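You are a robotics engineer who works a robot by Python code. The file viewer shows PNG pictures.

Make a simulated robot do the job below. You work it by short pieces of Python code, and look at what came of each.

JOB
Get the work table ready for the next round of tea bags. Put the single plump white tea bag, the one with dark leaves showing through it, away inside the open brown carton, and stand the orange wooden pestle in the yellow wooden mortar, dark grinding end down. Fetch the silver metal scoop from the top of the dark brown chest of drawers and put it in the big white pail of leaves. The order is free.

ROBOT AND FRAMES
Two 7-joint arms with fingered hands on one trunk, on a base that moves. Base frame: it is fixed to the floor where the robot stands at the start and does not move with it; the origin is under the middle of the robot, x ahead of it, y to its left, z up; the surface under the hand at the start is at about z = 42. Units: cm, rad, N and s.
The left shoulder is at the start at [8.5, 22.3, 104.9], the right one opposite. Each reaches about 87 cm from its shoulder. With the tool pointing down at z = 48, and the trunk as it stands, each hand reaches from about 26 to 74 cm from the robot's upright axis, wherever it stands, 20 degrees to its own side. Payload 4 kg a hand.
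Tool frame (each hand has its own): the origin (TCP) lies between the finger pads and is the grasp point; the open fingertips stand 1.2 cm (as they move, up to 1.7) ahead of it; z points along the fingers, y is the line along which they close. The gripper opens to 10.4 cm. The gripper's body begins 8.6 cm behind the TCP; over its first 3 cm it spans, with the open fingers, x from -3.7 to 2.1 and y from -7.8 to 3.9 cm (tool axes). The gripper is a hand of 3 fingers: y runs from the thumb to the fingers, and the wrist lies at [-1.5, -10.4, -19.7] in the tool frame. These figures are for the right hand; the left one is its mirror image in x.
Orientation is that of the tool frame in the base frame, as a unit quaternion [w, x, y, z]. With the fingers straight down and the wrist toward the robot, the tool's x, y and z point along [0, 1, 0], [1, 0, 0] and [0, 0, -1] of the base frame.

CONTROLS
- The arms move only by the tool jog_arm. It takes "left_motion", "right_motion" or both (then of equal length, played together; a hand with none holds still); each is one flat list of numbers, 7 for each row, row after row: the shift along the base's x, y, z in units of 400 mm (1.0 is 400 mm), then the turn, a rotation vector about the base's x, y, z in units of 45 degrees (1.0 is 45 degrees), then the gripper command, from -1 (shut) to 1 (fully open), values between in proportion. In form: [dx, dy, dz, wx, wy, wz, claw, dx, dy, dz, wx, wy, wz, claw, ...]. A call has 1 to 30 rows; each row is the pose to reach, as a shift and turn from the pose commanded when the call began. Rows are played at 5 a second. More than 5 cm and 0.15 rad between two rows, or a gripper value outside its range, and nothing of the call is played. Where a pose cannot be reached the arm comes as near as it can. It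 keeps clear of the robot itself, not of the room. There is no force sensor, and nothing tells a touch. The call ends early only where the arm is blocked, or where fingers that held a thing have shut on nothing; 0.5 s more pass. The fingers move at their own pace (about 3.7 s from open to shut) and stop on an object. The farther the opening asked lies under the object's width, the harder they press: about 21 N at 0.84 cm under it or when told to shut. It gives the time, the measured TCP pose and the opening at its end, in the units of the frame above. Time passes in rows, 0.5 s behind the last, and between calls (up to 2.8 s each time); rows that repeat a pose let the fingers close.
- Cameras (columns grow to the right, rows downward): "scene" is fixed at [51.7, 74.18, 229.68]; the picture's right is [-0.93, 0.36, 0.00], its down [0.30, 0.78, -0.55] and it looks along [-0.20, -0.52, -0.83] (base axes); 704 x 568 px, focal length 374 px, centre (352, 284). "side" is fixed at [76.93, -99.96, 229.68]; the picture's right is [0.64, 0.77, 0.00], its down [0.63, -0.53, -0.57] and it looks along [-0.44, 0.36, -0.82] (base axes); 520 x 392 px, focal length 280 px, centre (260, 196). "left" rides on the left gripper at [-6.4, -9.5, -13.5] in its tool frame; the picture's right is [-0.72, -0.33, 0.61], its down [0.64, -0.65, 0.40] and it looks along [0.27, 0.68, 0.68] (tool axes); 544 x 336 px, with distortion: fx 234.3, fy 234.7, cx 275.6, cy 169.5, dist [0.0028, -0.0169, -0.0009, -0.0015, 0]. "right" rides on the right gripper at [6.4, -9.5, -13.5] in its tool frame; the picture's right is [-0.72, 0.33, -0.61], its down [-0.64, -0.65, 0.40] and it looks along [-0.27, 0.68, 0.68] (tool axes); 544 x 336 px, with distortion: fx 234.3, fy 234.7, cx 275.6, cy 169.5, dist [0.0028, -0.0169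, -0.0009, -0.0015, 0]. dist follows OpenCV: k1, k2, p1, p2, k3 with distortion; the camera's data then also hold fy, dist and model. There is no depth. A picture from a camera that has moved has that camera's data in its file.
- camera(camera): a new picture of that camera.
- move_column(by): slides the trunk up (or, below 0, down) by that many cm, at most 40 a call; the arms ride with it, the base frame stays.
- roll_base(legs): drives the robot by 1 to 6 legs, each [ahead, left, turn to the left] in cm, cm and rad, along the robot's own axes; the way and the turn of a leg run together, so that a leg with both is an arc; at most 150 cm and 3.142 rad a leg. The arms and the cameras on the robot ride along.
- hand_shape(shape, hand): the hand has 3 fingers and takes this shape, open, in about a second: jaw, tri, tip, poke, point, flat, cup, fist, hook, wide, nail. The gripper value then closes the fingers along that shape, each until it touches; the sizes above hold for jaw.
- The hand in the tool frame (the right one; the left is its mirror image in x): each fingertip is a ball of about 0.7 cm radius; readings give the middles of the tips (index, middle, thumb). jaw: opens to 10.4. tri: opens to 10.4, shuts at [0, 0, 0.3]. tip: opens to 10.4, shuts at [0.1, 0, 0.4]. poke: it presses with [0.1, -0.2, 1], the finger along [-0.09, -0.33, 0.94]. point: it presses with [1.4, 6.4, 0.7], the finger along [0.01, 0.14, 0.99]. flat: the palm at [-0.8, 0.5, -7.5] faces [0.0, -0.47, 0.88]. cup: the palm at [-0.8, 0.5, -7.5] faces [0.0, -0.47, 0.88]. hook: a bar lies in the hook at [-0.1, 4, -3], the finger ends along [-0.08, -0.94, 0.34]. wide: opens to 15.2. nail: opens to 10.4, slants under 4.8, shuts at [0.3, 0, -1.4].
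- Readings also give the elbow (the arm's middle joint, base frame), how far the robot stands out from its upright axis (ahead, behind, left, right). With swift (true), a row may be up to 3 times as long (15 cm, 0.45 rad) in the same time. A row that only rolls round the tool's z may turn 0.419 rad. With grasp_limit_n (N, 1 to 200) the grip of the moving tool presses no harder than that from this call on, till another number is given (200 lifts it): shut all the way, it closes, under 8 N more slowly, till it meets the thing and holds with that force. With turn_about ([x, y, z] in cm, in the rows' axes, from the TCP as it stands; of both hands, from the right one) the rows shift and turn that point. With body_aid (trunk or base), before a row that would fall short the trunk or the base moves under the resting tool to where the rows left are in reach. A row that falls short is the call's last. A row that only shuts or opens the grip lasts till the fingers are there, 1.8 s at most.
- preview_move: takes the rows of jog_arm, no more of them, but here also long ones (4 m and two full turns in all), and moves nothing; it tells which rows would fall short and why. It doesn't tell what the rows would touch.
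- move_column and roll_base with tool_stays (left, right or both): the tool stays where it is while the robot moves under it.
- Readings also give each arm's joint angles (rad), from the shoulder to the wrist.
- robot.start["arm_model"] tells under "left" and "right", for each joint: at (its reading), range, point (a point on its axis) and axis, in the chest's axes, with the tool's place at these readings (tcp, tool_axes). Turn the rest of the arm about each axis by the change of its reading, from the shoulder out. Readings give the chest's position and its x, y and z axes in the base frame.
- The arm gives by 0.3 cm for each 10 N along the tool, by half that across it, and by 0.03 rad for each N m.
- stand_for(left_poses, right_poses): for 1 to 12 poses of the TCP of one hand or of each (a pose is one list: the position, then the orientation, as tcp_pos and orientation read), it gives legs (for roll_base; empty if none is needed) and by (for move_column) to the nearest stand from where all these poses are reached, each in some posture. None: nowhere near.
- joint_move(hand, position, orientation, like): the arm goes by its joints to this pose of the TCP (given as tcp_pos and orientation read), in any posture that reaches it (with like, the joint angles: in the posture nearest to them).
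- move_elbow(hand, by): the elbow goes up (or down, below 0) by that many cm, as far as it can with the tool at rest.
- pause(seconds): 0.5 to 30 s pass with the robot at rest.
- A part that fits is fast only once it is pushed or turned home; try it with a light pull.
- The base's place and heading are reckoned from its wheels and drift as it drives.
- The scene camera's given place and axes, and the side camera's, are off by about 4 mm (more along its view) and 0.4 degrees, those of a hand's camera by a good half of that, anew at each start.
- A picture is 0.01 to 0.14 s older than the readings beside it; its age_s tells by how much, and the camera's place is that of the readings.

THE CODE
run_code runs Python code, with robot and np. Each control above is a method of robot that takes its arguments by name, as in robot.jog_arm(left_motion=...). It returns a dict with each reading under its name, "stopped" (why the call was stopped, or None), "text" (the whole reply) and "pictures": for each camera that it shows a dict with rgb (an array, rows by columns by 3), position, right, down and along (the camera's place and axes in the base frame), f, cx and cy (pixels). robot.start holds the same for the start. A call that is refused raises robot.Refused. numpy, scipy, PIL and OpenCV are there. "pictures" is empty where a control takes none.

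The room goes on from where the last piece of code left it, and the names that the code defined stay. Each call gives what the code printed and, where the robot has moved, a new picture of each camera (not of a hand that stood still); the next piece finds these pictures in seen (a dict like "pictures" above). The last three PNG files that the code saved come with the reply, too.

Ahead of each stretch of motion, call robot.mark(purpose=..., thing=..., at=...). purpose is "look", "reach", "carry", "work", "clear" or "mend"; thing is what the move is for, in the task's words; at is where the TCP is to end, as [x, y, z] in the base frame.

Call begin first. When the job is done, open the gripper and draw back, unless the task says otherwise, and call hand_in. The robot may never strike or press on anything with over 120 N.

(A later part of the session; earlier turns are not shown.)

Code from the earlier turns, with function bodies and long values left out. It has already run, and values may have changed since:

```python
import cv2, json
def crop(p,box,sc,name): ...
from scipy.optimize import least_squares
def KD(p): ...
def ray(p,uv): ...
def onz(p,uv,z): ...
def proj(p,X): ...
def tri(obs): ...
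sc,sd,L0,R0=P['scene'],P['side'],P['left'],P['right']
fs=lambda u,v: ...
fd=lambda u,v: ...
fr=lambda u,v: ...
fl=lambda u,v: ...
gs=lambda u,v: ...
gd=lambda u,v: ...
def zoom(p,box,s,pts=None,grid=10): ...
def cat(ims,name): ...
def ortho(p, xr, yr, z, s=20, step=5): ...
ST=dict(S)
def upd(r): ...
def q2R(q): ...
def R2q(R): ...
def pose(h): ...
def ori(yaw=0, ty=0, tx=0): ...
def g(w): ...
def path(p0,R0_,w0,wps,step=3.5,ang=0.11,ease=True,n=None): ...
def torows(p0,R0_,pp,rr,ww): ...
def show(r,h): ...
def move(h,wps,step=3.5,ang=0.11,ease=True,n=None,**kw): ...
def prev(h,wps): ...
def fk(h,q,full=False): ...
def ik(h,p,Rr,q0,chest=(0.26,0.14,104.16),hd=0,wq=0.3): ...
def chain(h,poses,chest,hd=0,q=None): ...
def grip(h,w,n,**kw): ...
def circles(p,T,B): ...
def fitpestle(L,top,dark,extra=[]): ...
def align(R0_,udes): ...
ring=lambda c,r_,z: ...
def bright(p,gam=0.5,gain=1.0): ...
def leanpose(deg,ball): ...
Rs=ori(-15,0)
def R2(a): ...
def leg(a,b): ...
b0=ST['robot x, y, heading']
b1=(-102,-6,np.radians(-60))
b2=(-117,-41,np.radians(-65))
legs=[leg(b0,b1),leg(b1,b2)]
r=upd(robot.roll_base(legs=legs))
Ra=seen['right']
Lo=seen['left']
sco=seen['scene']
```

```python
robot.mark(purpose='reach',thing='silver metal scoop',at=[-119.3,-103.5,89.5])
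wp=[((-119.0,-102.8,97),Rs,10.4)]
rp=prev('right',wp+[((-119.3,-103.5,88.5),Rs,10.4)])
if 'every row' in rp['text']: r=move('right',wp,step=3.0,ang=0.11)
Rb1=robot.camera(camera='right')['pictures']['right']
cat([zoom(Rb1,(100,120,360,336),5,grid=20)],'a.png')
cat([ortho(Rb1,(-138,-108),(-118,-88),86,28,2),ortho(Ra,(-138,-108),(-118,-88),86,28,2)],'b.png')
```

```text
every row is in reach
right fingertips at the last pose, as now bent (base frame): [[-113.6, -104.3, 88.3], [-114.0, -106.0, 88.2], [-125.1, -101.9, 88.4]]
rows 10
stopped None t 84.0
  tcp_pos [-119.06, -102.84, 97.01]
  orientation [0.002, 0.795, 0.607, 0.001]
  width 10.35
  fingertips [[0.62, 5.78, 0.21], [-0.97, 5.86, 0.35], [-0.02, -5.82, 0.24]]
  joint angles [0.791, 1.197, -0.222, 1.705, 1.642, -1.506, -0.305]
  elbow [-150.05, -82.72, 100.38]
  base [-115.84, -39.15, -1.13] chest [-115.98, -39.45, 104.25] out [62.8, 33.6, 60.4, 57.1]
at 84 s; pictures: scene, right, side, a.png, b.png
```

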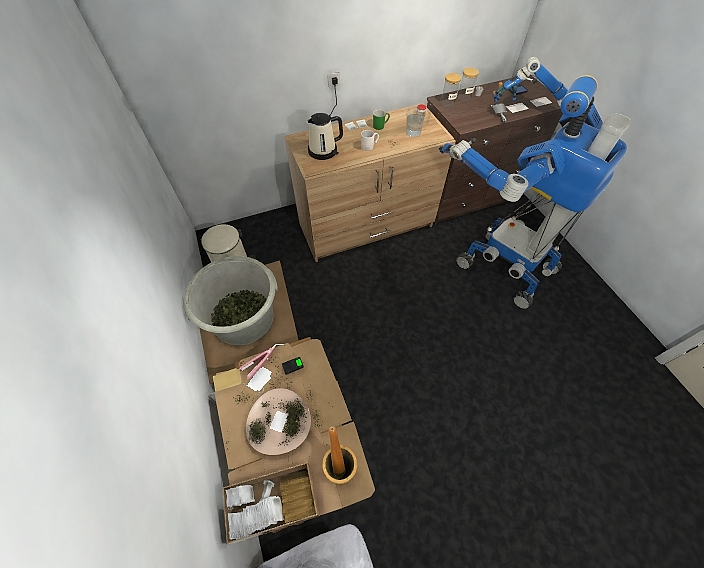

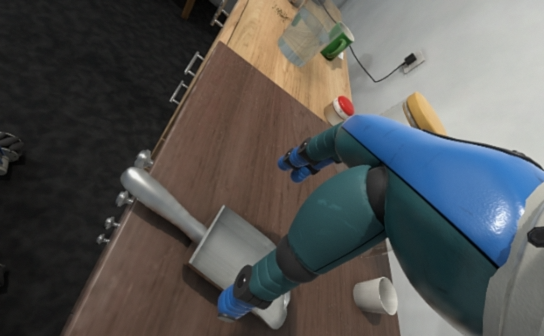

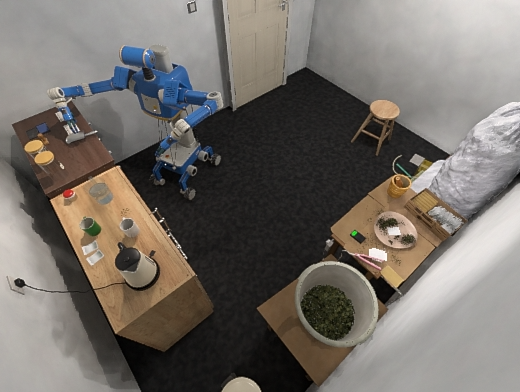

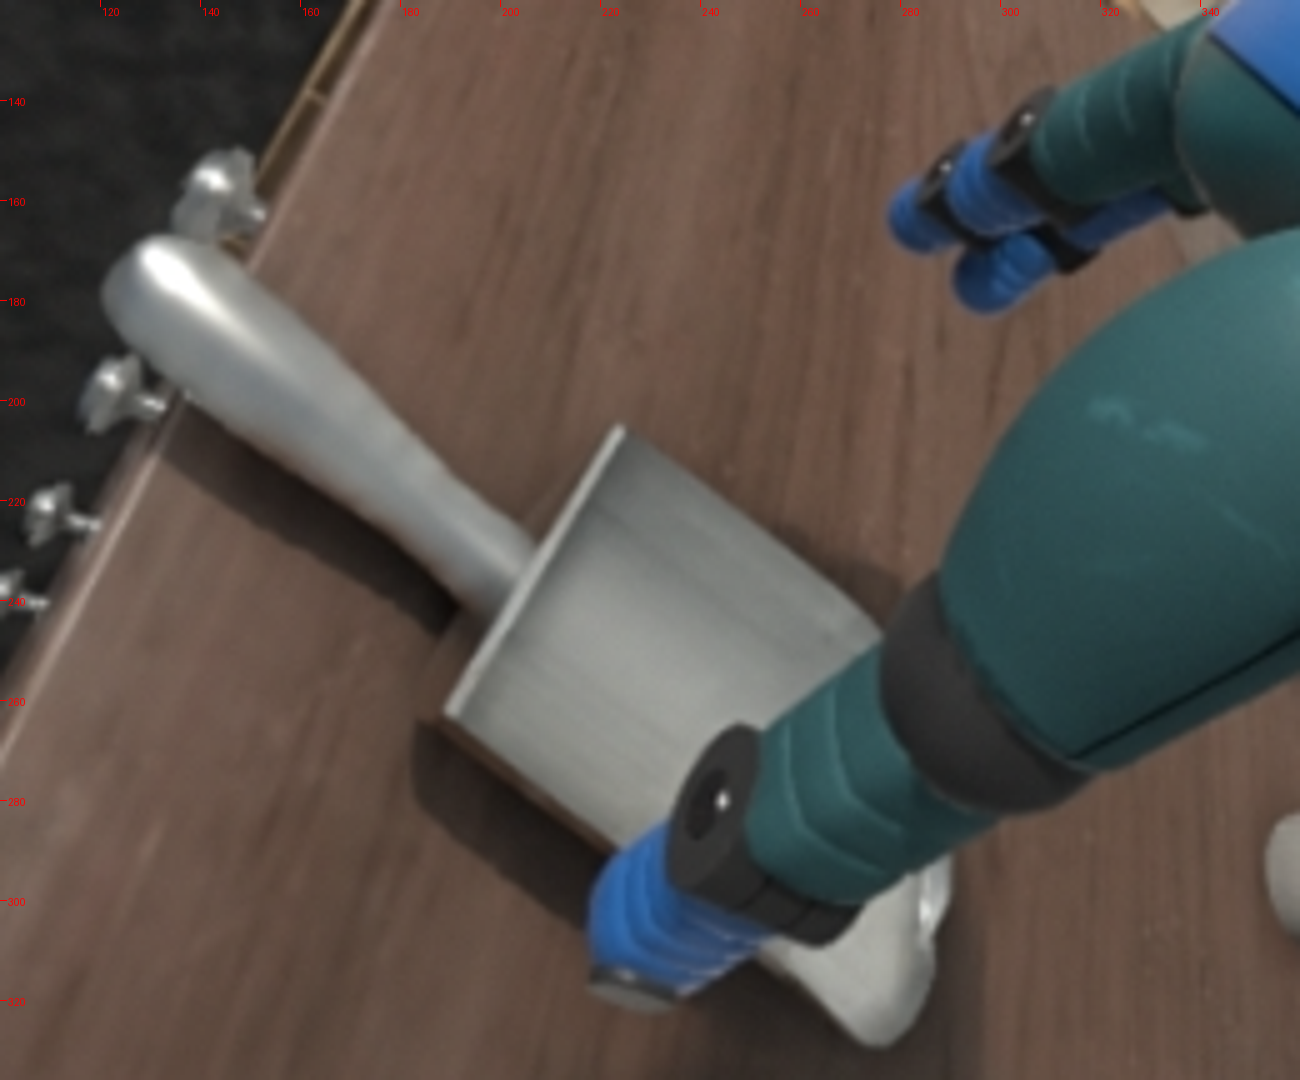

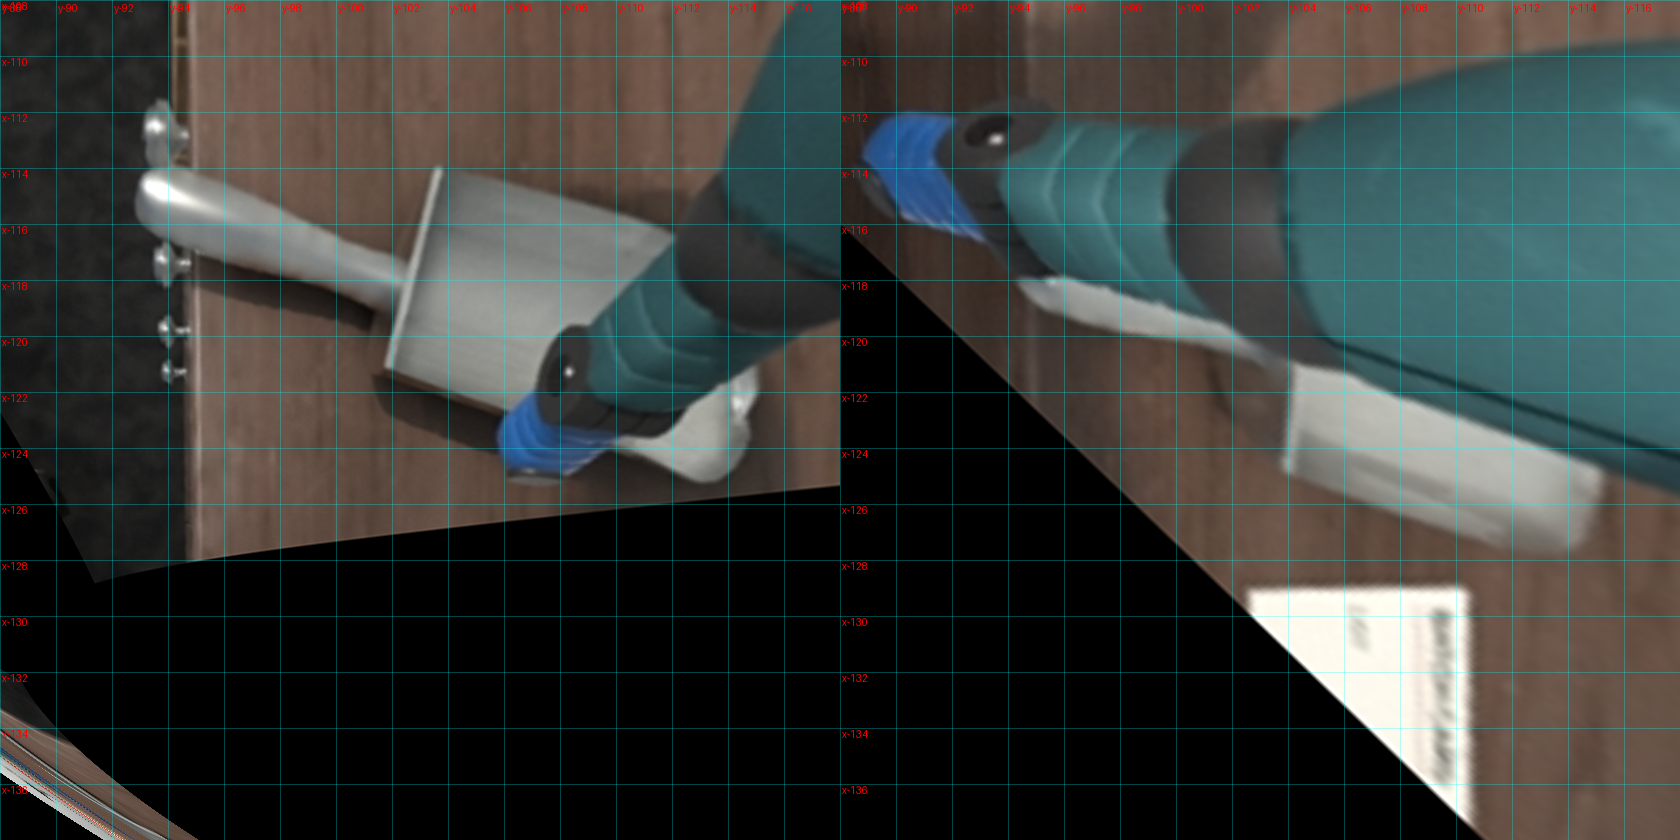

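```python
C1,e=tri([(Rb1,(189.5,262.3)),(Ra,(324.3,302.2))]);print('rear corner',C1,e)
C2=onz(Rb1,(224,205),C1[2]);print('other',C2,np.linalg.norm(C2-C1),np.degrees(np.arctan2(*(C2-C1)[[1,0]])))
print('chest corner',tri([(Rb1,(219,41)),(Ra,(148,107.5))]))
print('handle tip',tri([(Rb1,(124,173.5)),(Ra,(265.5,307))]))
print('front corner',tri([(Rb1,(277,328)),(Ra,(355,276))]))
print('bottom corner',tri([(Rb1,(184,262)),(Ra,(309,299))]))
# chest top height by grain correlation
def raw(p,xr,yr,z,s=10):
    xs=np.arange(xr[1],xr[0],-1/s); ys=np.arange(yr[1],yr[0],-1/s); X,Y=np.meshgrid(xs,ys,indexing='ij')
    uv=proj(p,np.c_[X.ravel(),Y.ravel(),np.full(X.size,z)]).astype(np.float32)-0.5
    a=cv2.remap(p['rgb'].mean(2).astype(np.float32),uv[:,0].reshape(X.shape),uv[:,1].reshape(X.shape),cv2.INTER_LINEAR)
    a=cv2.GaussianBlur(a,(0,0),1.5)-cv2.GaussianBlur(a,(0,0),10); return (a-a.mean())/a.std()
print([(z,round(float((raw(Rb1,(-103,-87),(-110,-96),z)*raw(Ra,(-103,-87),(-110,-96),z)).mean()),2)) for z in np.arange(84,88,0.25).tolist()])
cat([ortho(Rb1,(-132,-108),(-118,-88),C1[2],28,2),ortho(Ra,(-132,-108),(-118,-88),C1[2],28,2)],'b.png')
cat([zoom(bright(Rb1,0.6,1.1),(165,190,300,336),6),zoom(bright(Ra,0.6,1.1),(255,250,365,325),8)],'a.png')
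```

```text
rear corner [-121.95 -100.53   90.  ] [-0.4  0.1  0.3 -0.6]
other [-115.97 -102.07   90.  ] 6.174756908546842 -14.499687975198542
chest corner (array([-85.16, -94.47,  85.51]), array([-0.5,  0.1,  0.3, -0.3]))
handle tip (array([-116.33,  -93.03,   88.62]), array([-0.5,  0.1,  0.3, -0.6]))
front corner (array([-125.25, -111.08,   88.92]), array([-1. ,  0.2,  1.1, -1.5]))
bottom corner (array([-121.46, -100.86,   87.14]), array([-1. ,  0.2,  0.8, -1.4]))
[(84.0, 0.02), (84.25, 0.05), (84.5, 0.13), (84.75, 0.24), (85.0, 0.37), (85.25, 0.53), (85.5, 0.74), (85.75, 0.93), (86.0, 0.97), (86.25, 0.83), (86.5, 0.63), (86.75, 0.45), (87.0, 0.18), (87.25, 0.07), (87.5, 0.03), (87.75, 0.01)]
at 84 s; pictures: b.png, a.png
```

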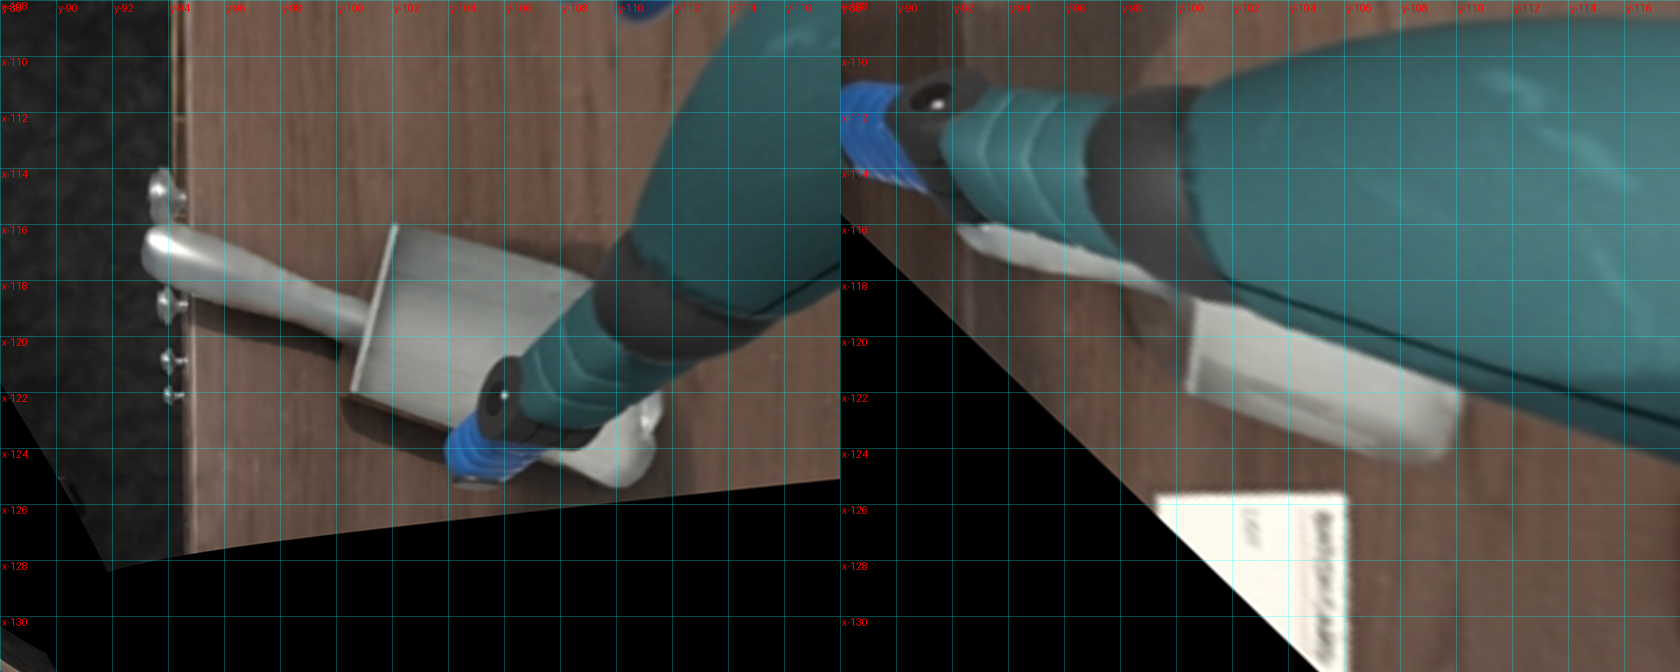

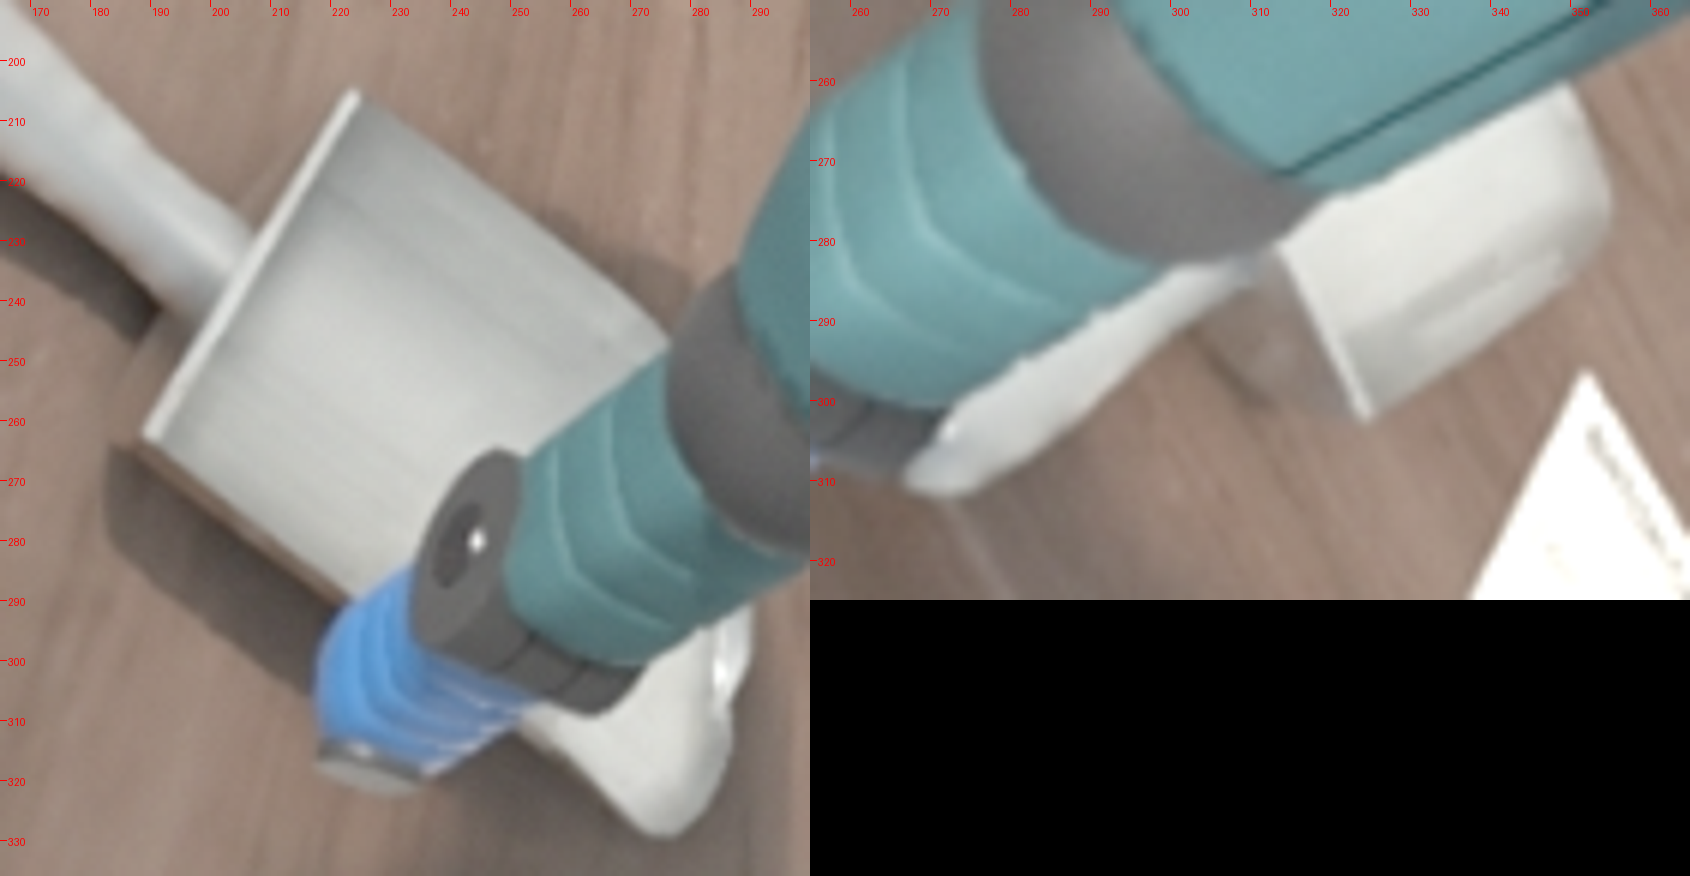

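```python
gp=np.array([-119.45,-103.15,89.05]); Rs=ori(-14.8,0)
robot.mark(purpose='reach',thing='silver metal scoop',at=list(map(float,gp)))
r=move('right',[(gp+[0,0,3],Rs,8.8),(gp,Rs,8.0)],step=2.0)
Rb2=robot.camera(camera='right')['pictures']['right']
r=grip('right',0,1,grasp_limit_n=10)
Rb3=robot.camera(camera='right')['pictures']['right']
if 5.2<ST['right_width']<6.9:
    robot.mark(purpose='carry',thing='silver metal scoop',at=[73,-42.5,51])
    p,Rr=pose('right'); r=move('right',[(p+[0,0,2],Rr,0),(p+[0.6,1.2,5],Rr,0)],step=1.4)
Rb4=robot.camera(camera='right')['pictures']['right']
cat([zoom(q,(110,90,370,336),2.4,grid=20) for q in(Rb2,Rb3,Rb4)],'a.png')
```

```text
rows 5
stopped None t 86.2
  tcp_pos [-119.5, -103.06, 89.22]
  orientation [-0.002, 0.792, 0.61, -0.001]
  width 7.89
  fingertips [[0.5, 4.66, 0.46], [-1.11, 4.69, 0.41], [0.07, -4.76, 0.32]]
  joint angles [0.627, 1.162, -0.236, 1.735, 1.578, -1.391, -0.38]
  elbow [-151.26, -81.12, 96.95]
  base [-115.84, -39.15, -1.13] chest [-115.98, -39.45, 104.25] out [62.6, 33.6, 60.4, 57.4]
stopped None t 87.4
  tcp_pos [-119.5, -103.02, 89.19]
  orientation [-0.002, 0.792, 0.61, -0.001]
  width 6.56
  fingertips [[0.6, 3.97, 0.43], [-1.12, 4.04, 0.36], [-0.09, -4.1, 0.28]]
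  joint angles [0.625, 1.162, -0.234, 1.737, 1.578, -1.391, -0.379]
  elbow [-151.3, -81.04, 96.85]
  base [-115.84, -39.15, -1.13] chest [-115.98, -39.47, 104.25] out [62.5, 33.6, 60.4, 57.4]
rows 5
stopped None t 88.9
  tcp_pos [-118.88, -101.87, 94.14]
  orientation [-0.002, 0.792, 0.61, -0.001]
  width 6.64
  fingertips [[0.61, 3.87, 0.35], [-1.13, 4.0, 0.35], [0.09, -4.08, 0.35]]
  joint angles [0.714, 1.19, -0.216, 1.761, 1.621, -1.468, -0.302]
  elbow [-150.71, -81.88, 99.23]
  base [-115.83, -39.15, -1.13] chest [-115.97, -39.48, 104.25] out [61.6, 33.6, 60.4, 57.5]
at 89 s; pictures: scene, right, side, a.png
```

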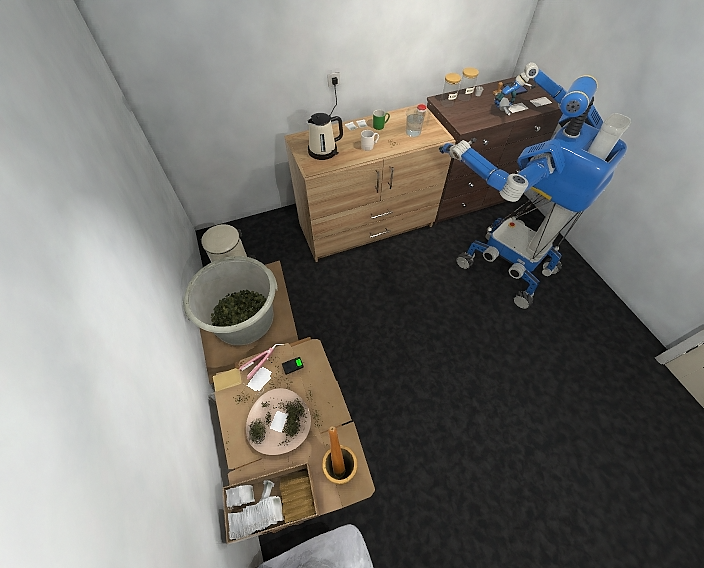

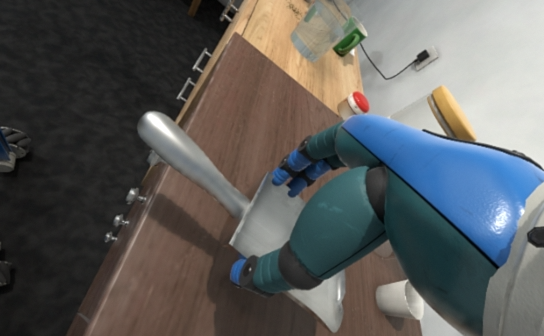

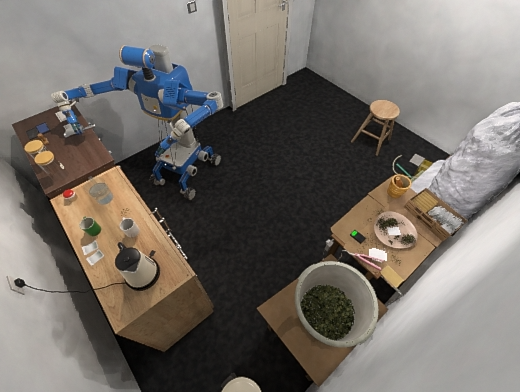

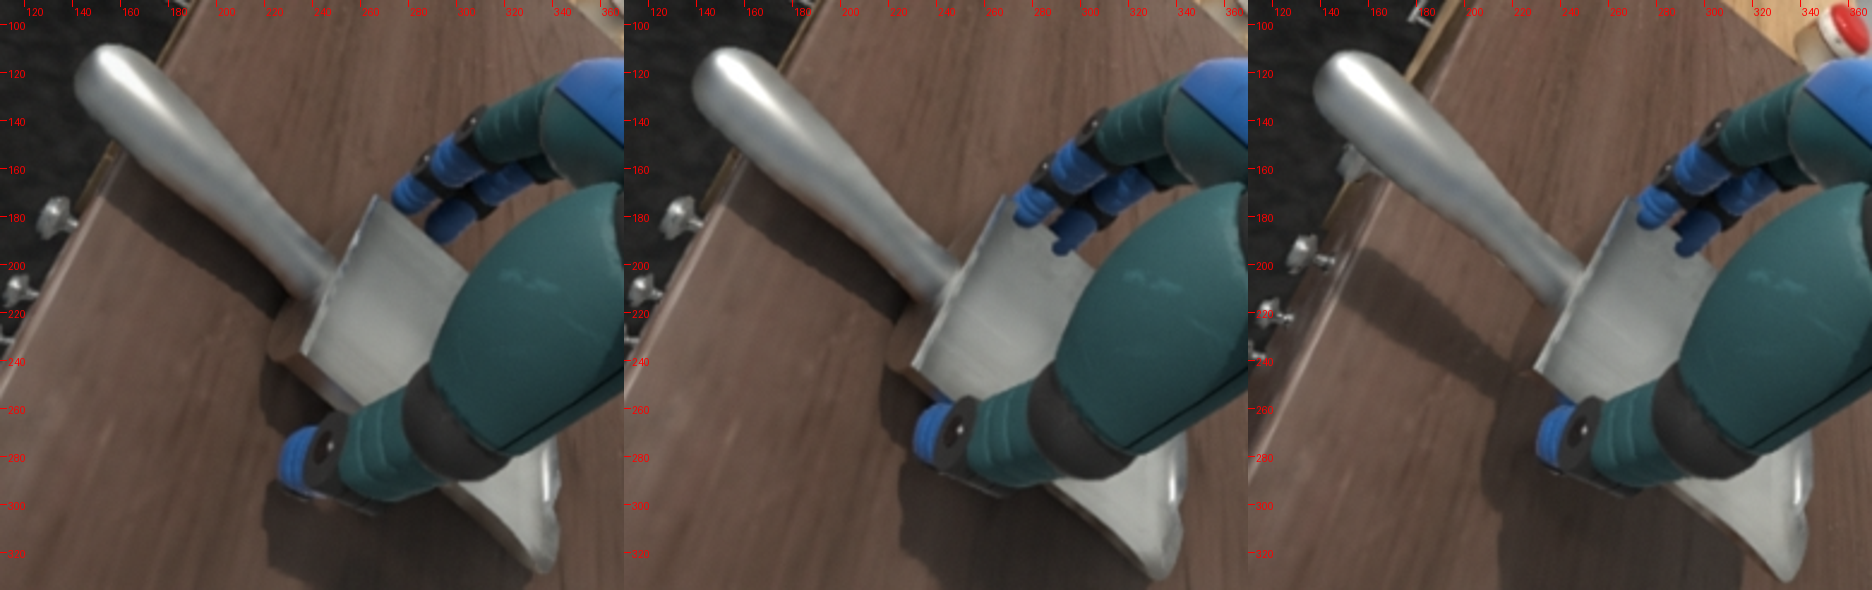

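```python
Rb4=seen['right']
cat([zoom(q,(215,150,315,290),6,grid=10) for q in(Rb2,Rb3,Rb4)],'a.png')
print(tri([(Rb1,(189.5,262.3)),(Ra,(324.3,302.2)),(Rb2,(235.5,237))]))
print(tri([(Rb1,(224,205)),(Rb2,(266.5,170.8))]))
print(tri([(Rb1,(133,179)),(Rb2,(158,125))]))
p,Rr=pose('right'); tips=p+Rr.apply(np.array(ST['right_fingertips'])); print(tips)
cat([zoom(Rb4,(215,150,315,290),6,pts=tips),zoom(seen['side'],(50,95,110,150),12),zoom(seen['scene'],(485,80,530,130),12)],'b.png')
```

```text
(array([-121.96, -100.52,   89.97]), array([-0.6,  0.2,  0.2, -0.6,  0.2, -0.1]))
(array([-115.32, -102.45,   88.81]), array([-0.5, -0.6,  0.4,  0.5]))
(array([-116.72,  -93.79,   89.2 ]), array([-1. , -0.4,  0.8,  0.3]))
[[-114.98 -102.27   93.77]
 [-115.3  -103.98   93.77]
 [-122.8  -100.74   93.81]]
at 89 s; pictures: a.png, b.png
```

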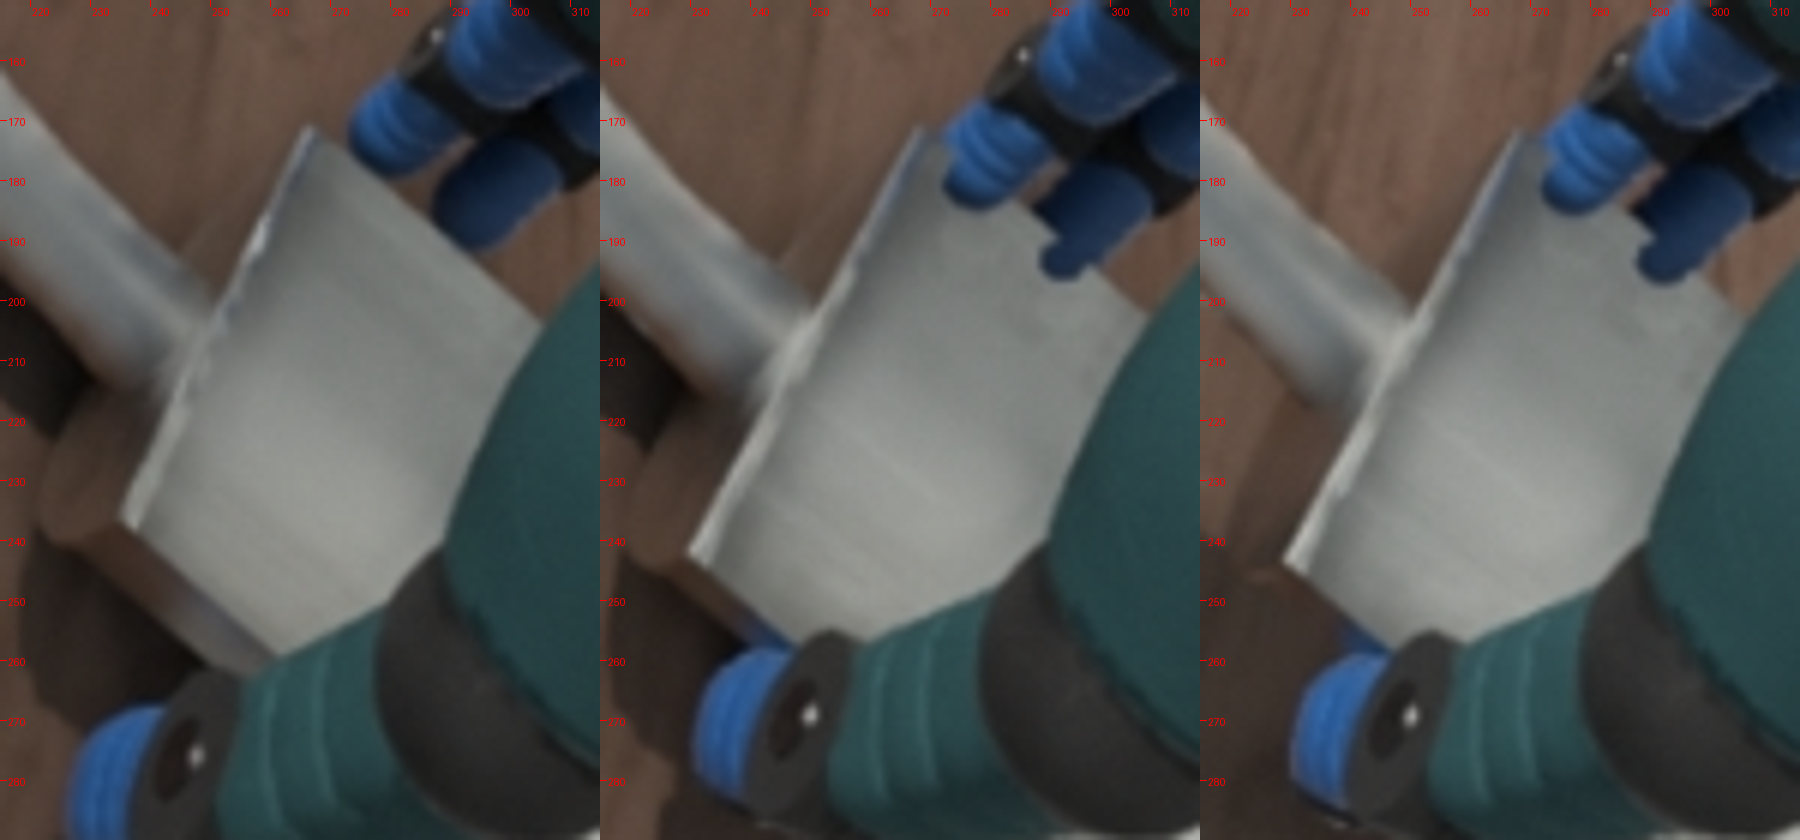

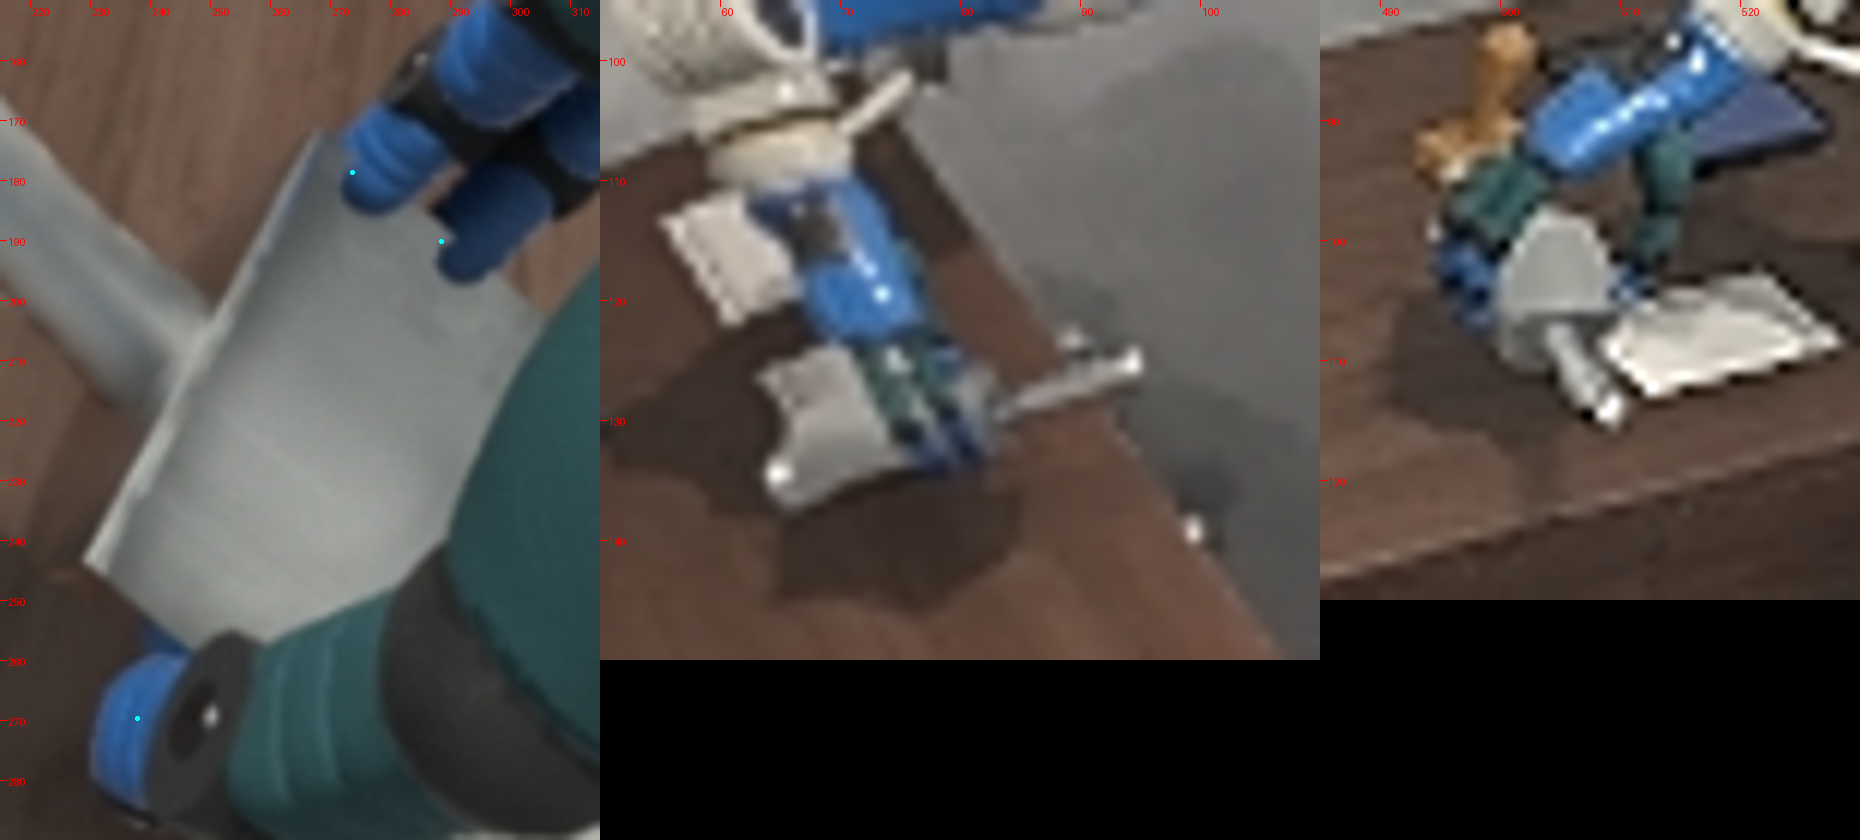

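```python
def rimfit(q,a,b):
    p,Rr=pose('right'); o,d1=ray(q,a); _,d2=ray(q,b)
    f=lambda t:[np.linalg.norm(d1*t[0]-d2*t[1])-7.02,Rr.inv().apply(o+(d1*t[0]+d2*t[1])/2-p)[1]+0.07]
    t=least_squares(f,[16,19]).x
    return Rr.inv().apply(o+d1*t[0]-p),Rr.inv().apply(o+d2*t[1]-p)
print(rimfit(Rb4,(229.5,243.5),(268.5,171.5)))
for bx,by,hd,yw in[(7,-25,0,50),(7,-30,0,50),(7,-30,0,35),(8,-35,0,40)]:
    print(bx,by,yw);chain('right',[((73,-42.5,78),ori(yw,0)),((73,-42.5,51),ori(yw,0))],(bx,by,104.3),np.radians(hd))
b=ST['robot x, y, heading']
for h in('left','right'): print(h,R2(-b[2])@(np.array(ST[h+'_tcp_pos'][:2])-b[:2]),ST[h+'_tcp_pos'][2],R2(-b[2])@(np.array(ST[h+'_elbow'][:2])-b[:2]),ST[h+'_elbow'][2])
sdo=seen['side'];sco=seen['scene']
print('low table corner',tri([(sco,(279,261.5)),(sdo,(257,306))]),onz(sdo,(257,306),42),'kettle',tri([(sco,(320,118)),(sdo,(127,258))]))
cat([ortho(sco,(20,100),(-90,70),42,6,10),ortho(sdo,(20,100),(-90,70),42,6,10)],'a.png')
cat([zoom(sdo,(235,160,420,392),4,grid=20),zoom(sco,(180,220,380,450),4,grid=20)],'b.png')
```

```text
(array([ 1.86, -3.57, -0.89]), array([ 1.6 ,  3.43, -0.36]))
7 -25 50
[ 73.  -42.5  78. ] q [ 0.84  0.77 -0.58  1.4   1.29 -1.18 -0.37] err 0.00 elb [ 39. -65.  92.] wr [ 67. -51.  98.]
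[ 73.  -42.5  51. ] q [ 0.73  0.38 -0.6   0.64  1.34 -0.77 -1.02] err 0.01 elb [ 38. -55.  84.] wr [ 67. -51.  71.]
7 -30 50
[ 73.  -42.5  78. ] q [ 0.89  0.7  -0.63  1.41  1.21 -1.18 -0.27] err 0.00 elb [ 40. -68.  92.] wr [ 67. -51.  98.]
[ 73.  -42.5  51. ] q [ 0.75  0.32 -0.66  0.66  1.28 -0.73 -0.89] err 0.01 elb [ 39. -58.  84.] wr [ 67. -51.  71.]
7 -30 35
[ 73.  -42.5  78. ] q [ 0.85  0.69 -0.63  1.51  0.99 -1.19  0.09] err 0.00 elb [ 40. -68.  91.] wr [ 65. -50.  98.]
[ 73.  -42.5  51. ] q [ 0.69  0.38 -0.76  0.85  1.   -0.62 -0.32] err 0.00 elb [ 37. -60.  83.] wr [ 65. -50.  71.]
8 -35 40
[ 73.  -42.5  78. ] q [ 0.89  0.62 -0.67  1.51  0.98 -1.19  0.08] err 0.00 elb [ 42. -71.  91.] wr [ 66. -50.  98.]
[ 73.  -42.5  51. ] q [ 0.72  0.32 -0.81  0.84  0.99 -0.62 -0.33] err 0.00 elb [ 39. -63.  83.] wr [ 66. -50.  71.]
left [48.06 37.44] 96.93 [ 5.51 53.82] 110.88
right [ 55.42 -29.52] 94.14 [ 23.76 -49.78] 99.23
low table corner (array([ 43.16, -73.61,  42.88]), array([ 1.1, -0.6,  1. ,  0.8])) [ 42.2  -73.64  42.  ] kettle (array([  -1.82, -115.81,  104.44]), array([ 0.4, -0.3,  0.3,  0.3]))
at 89 s; pictures: a.png, b.png
```

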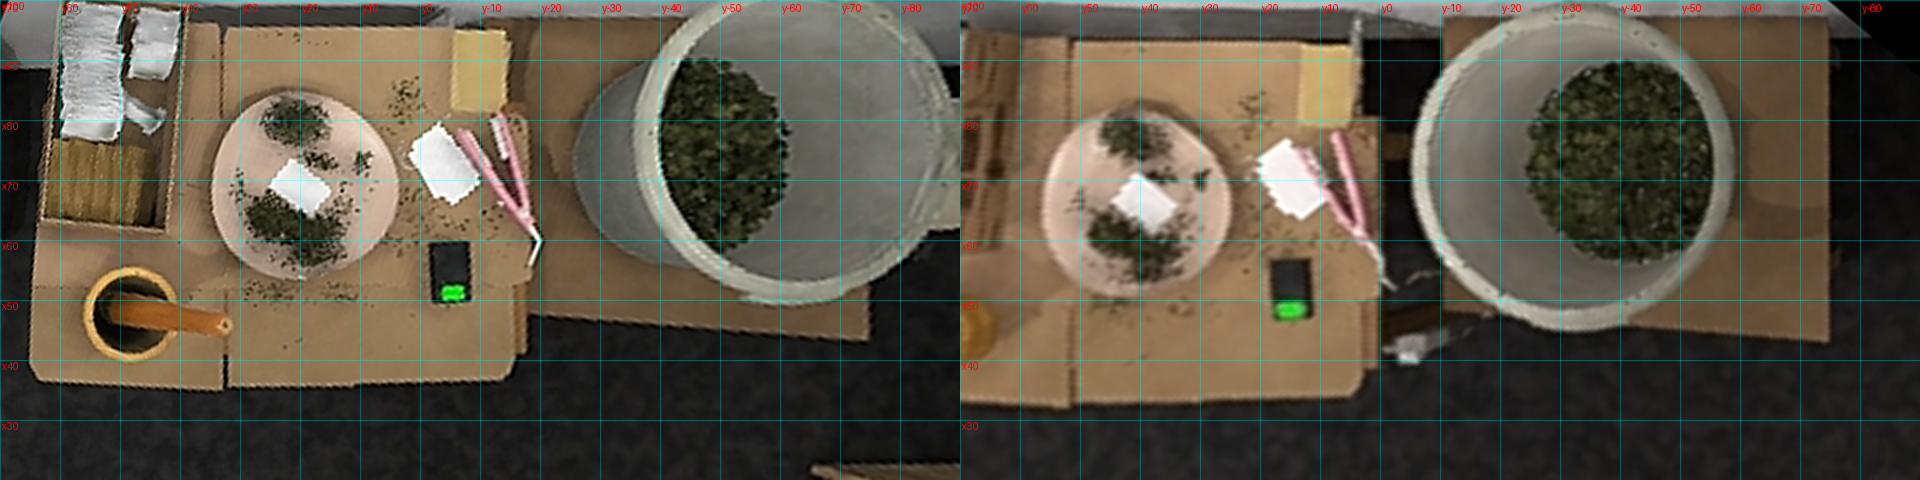

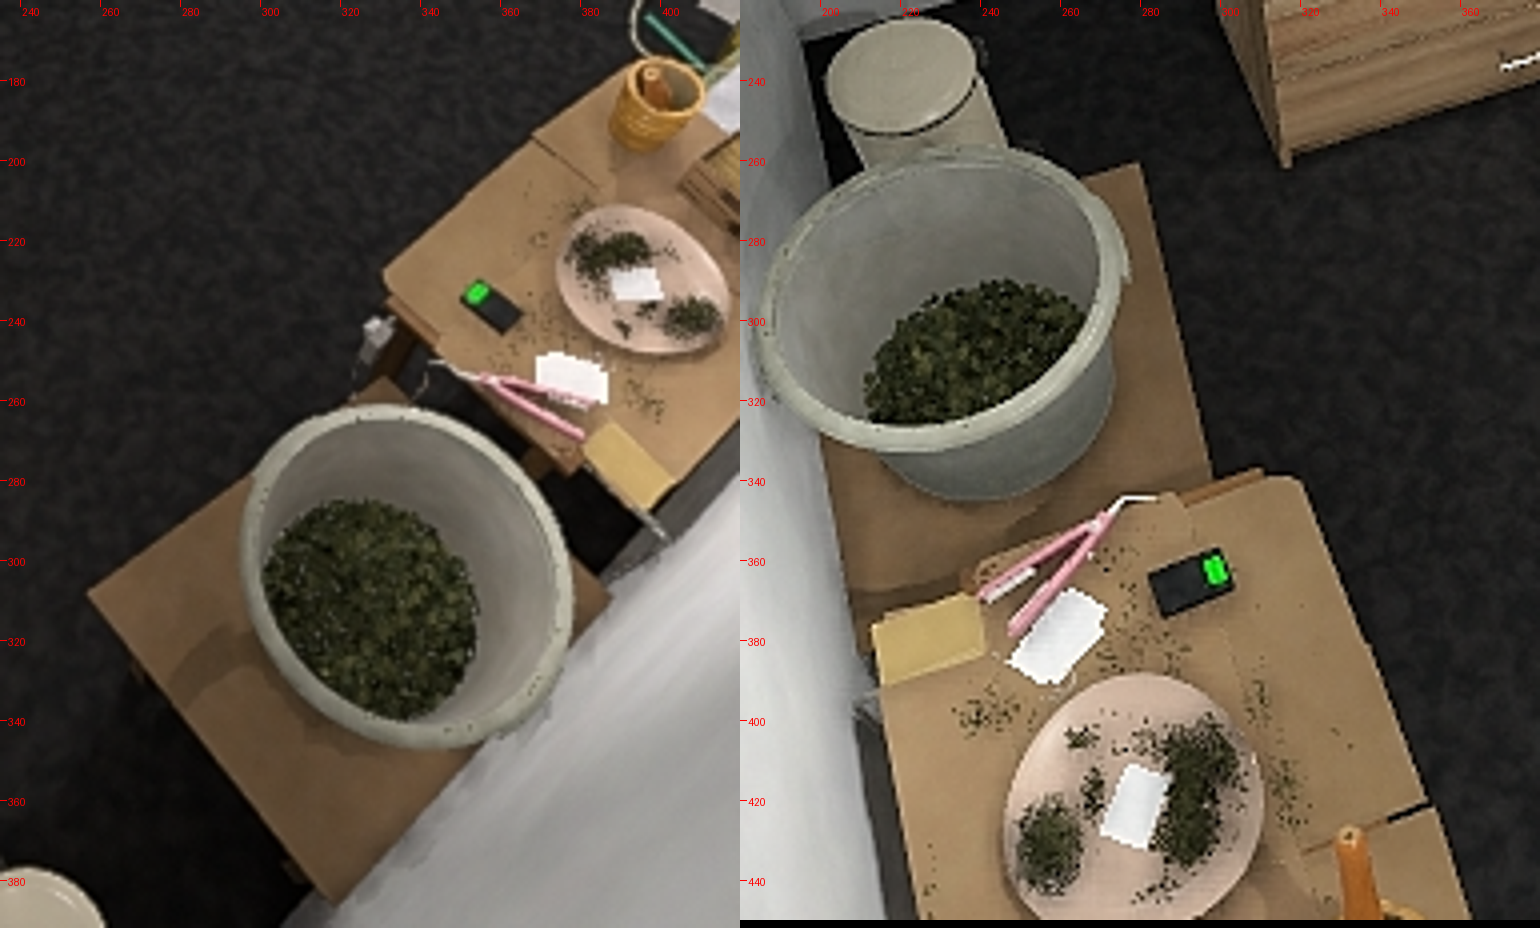

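```python
b0=ST['robot x, y, heading']; b1=(-85,-17,np.radians(-28)); b2=(4.5,-30,0.0)
legs=[leg(b0,b1),leg(b1,b2)];print(legs)
pts={'scoopfront':(62,-36),'wrist':(50,-45),'elbow':(24,-57),'wFR':(30.4,-27),'wRR':(-33,-27),'wFL':(30.4,27),'lhand':(55,37)}
cur=np.array(b0,float); miny=0
for lg in legs:
    for k in range(1,7):
        f=k/6; a=lg[2]*f; d=R2(cur[2])@R2(a/2)@np.array(lg[:2])*f*np.sinc(a/2/np.pi); pos=cur[:2]+d; h=cur[2]+a
        print(pos.round(0),round(np.degrees(h)),{n:(pos+R2(h)@v).round(0).tolist() for n,v in pts.items()})
    cur=np.r_[pos,h]
```

```text
[[5.329727309137418, 38.250870187995645, 0.6413078094415876], [90.88816932024436, 9.128732945801902, 0.4886921905584123]]
[-110.  -37.] -59 {'scoopfront': [-108.0, -109.0], 'wrist': [-122.0, -103.0], 'elbow': [-146.0, -87.0], 'wFR': [-117.0, -77.0], 'wRR': [-150.0, -23.0], 'wFL': [-71.0, -49.0], 'lhand': [-50.0, -65.0]}
[-104.  -34.] -52 {'scoopfront': [-95.0, -105.0], 'wrist': [-109.0, -101.0], 'elbow': [-135.0, -88.0], 'wFR': [-107.0, -75.0], 'wRR': [-146.0, -24.0], 'wFL': [-64.0, -42.0], 'lhand': [-41.0, -55.0]}
[-99. -31.] -46 {'scoopfront': [-82.0, -100.0], 'wrist': [-97.0, -98.0], 'elbow': [-123.0, -87.0], 'wFR': [-97.0, -71.0], 'wRR': [-141.0, -25.0], 'wFL': [-58.0, -34.0], 'lhand': [-34.0, -45.0]}
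[-94. -27.] -40 {'scoopfront': [-70.0, -94.0], 'wrist': [-85.0, -93.0], 'elbow': [-112.0, -86.0], 'wFR': [-88.0, -67.0], 'wRR': [-136.0, -26.0], 'wFL': [-53.0, -26.0], 'lhand': [-28.0, -34.0]}
[-89. -22.] -34 {'scoopfront': [-58.0, -87.0], 'wrist': [-73.0, -87.0], 'elbow': [-101.0, -83.0], 'wFR': [-79.0, -61.0], 'wRR': [-132.0, -26.0], 'wFL': [-49.0, -17.0], 'lhand': [-23.0, -22.0]}
[-85. -17.] -28 {'scoopfront': [-47.0, -78.0], 'wrist': [-62.0, -80.0], 'elbow': [-91.0, -79.0], 'wFR': [-71.0, -55.0], 'wRR': [-127.0, -25.0], 'wFL': [-45.0, -7.0], 'lhand': [-19.0, -10.0]}
[-71. -22.] -23 {'scoopfront': [-28.0, -80.0], 'wrist': [-43.0, -83.0], 'elbow': [-71.0, -84.0], 'wFR': [-53.0, -59.0], 'wRR': [-112.0, -34.0], 'wFL': [-32.0, -9.0], 'lhand': [-6.0, -10.0]}
[-56. -26.] -19 {'scoopfront': [-9.0, -80.0], 'wrist': [-23.0, -85.0], 'elbow': [-52.0, -88.0], 'wFR': [-36.0, -62.0], 'wRR': [-96.0, -41.0], 'wFL': [-19.0, -10.0], 'lhand': [8.0, -9.0]}
[-41. -29.] -14 {'scoopfront': [10.0, -79.0], 'wrist': [-3.0, -85.0], 'elbow': [-32.0, -90.0], 'wFR': [-18.0, -63.0], 'wRR': [-80.0, -47.0], 'wFL': [-5.0, -10.0], 'lhand': [21.0, -6.0]}
[-26. -31.] -9 {'scoopfront': [29.0, -76.0], 'wrist': [16.0, -83.0], 'elbow': [-11.0, -91.0], 'wFR': [-0.0, -62.0], 'wRR': [-63.0, -52.0], 'wFL': [8.0, -9.0], 'lhand': [34.0, -3.0]}
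[-11. -31.] -5 {'scoopfront': [48.0, -72.0], 'wrist': [35.0, -80.0], 'elbow': [9.0, -90.0], 'wFR': [17.0, -60.0], 'wRR': [-46.0, -55.0], 'wFL': [22.0, -6.0], 'lhand': [47.0, 1.0]}
[  5. -30.] 0 {'scoopfront': [67.0, -66.0], 'wrist': [55.0, -75.0], 'elbow': [29.0, -87.0], 'wFR': [35.0, -57.0], 'wRR': [-28.0, -57.0], 'wFL': [35.0, -3.0], 'lhand': [60.0, 7.0]}
at 89 s; pictures: none, as the robot has not moved
```

```python
print('jug',tri([(sco,(414.5,120)),(sdo,(98.5,190))]))
b1=(-90,-12,np.radians(-30)); b2=(4,-30,0.0)
legs=[leg(b0,b1),leg(b1,b2)];print(legs)
robot.mark(purpose='carry',thing='silver metal scoop',at=[70,-42.5,51])
r=upd(robot.roll_base(legs=legs)); show(r,'right')
```

```text
jug (array([ -61.63, -112.  ,   91.73]), array([ 0.3, -0.4,  0.3,  0.4]))
[[-2.5215901896044226, 37.97089620354141, 0.6064012244017011], [96.55495894612889, 7.0222673532966855, 0.5235987755982988]]
stopped None t 96.2
  tcp_pos [61.26, -57.89, 94.09]
  orientation [-0.002, 0.331, 0.944, -0.002]
  width 6.48
  fingertips [[0.61, 3.87, 0.35], [-0.98, 4.03, 0.46], [0.09, -4.08, 0.35]]
  joint angles [0.714, 1.19, -0.215, 1.763, 1.621, -1.468, -0.3]
  elbow [30.53, -79.11, 98.9]
  base [5.45, -29.85, 0.026] chest [5.47, -29.82, 104.25] out [61.5, 33.1, 60.4, 57.5]
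at 96 s; pictures: scene, right, left, side
```

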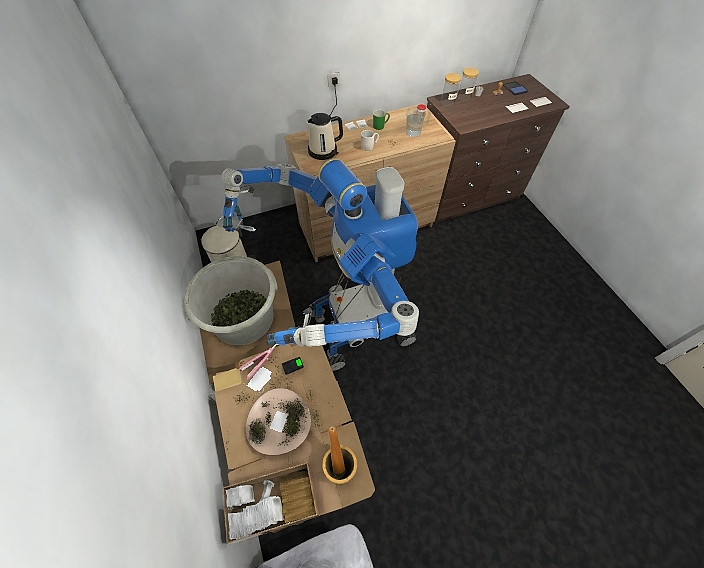

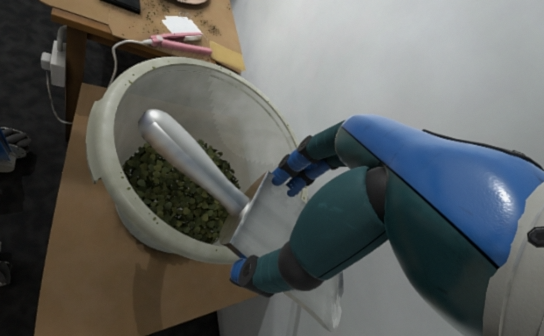

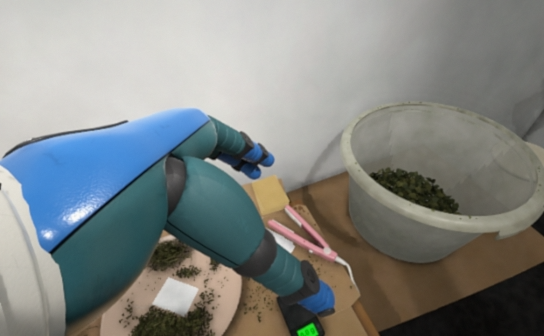

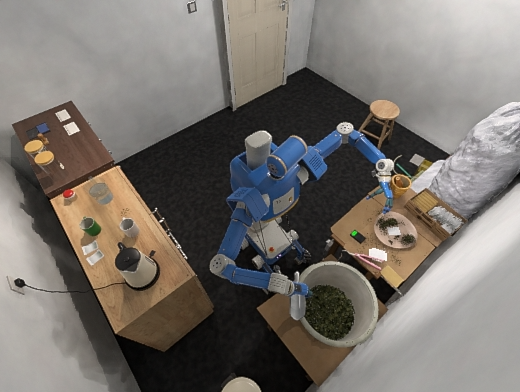

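```python
Rc1=seen['right'];Lp=seen['left']
cat([ortho(Rc1,(40,100),(-70,-14),69.2,14,5),ortho(Lp,(40,100),(-70,-14),69.2,14,5)],'a.png')
cat([ortho(Rc1,(40,100),(-70,-14),46,11,5),ortho(Lp,(40,100),(-70,-14),46,11,5),ortho(sdo,(40,100),(-70,-14),46,11,5)],'b.png')
```

```text
at 96 s; pictures: a.png, b.png
```

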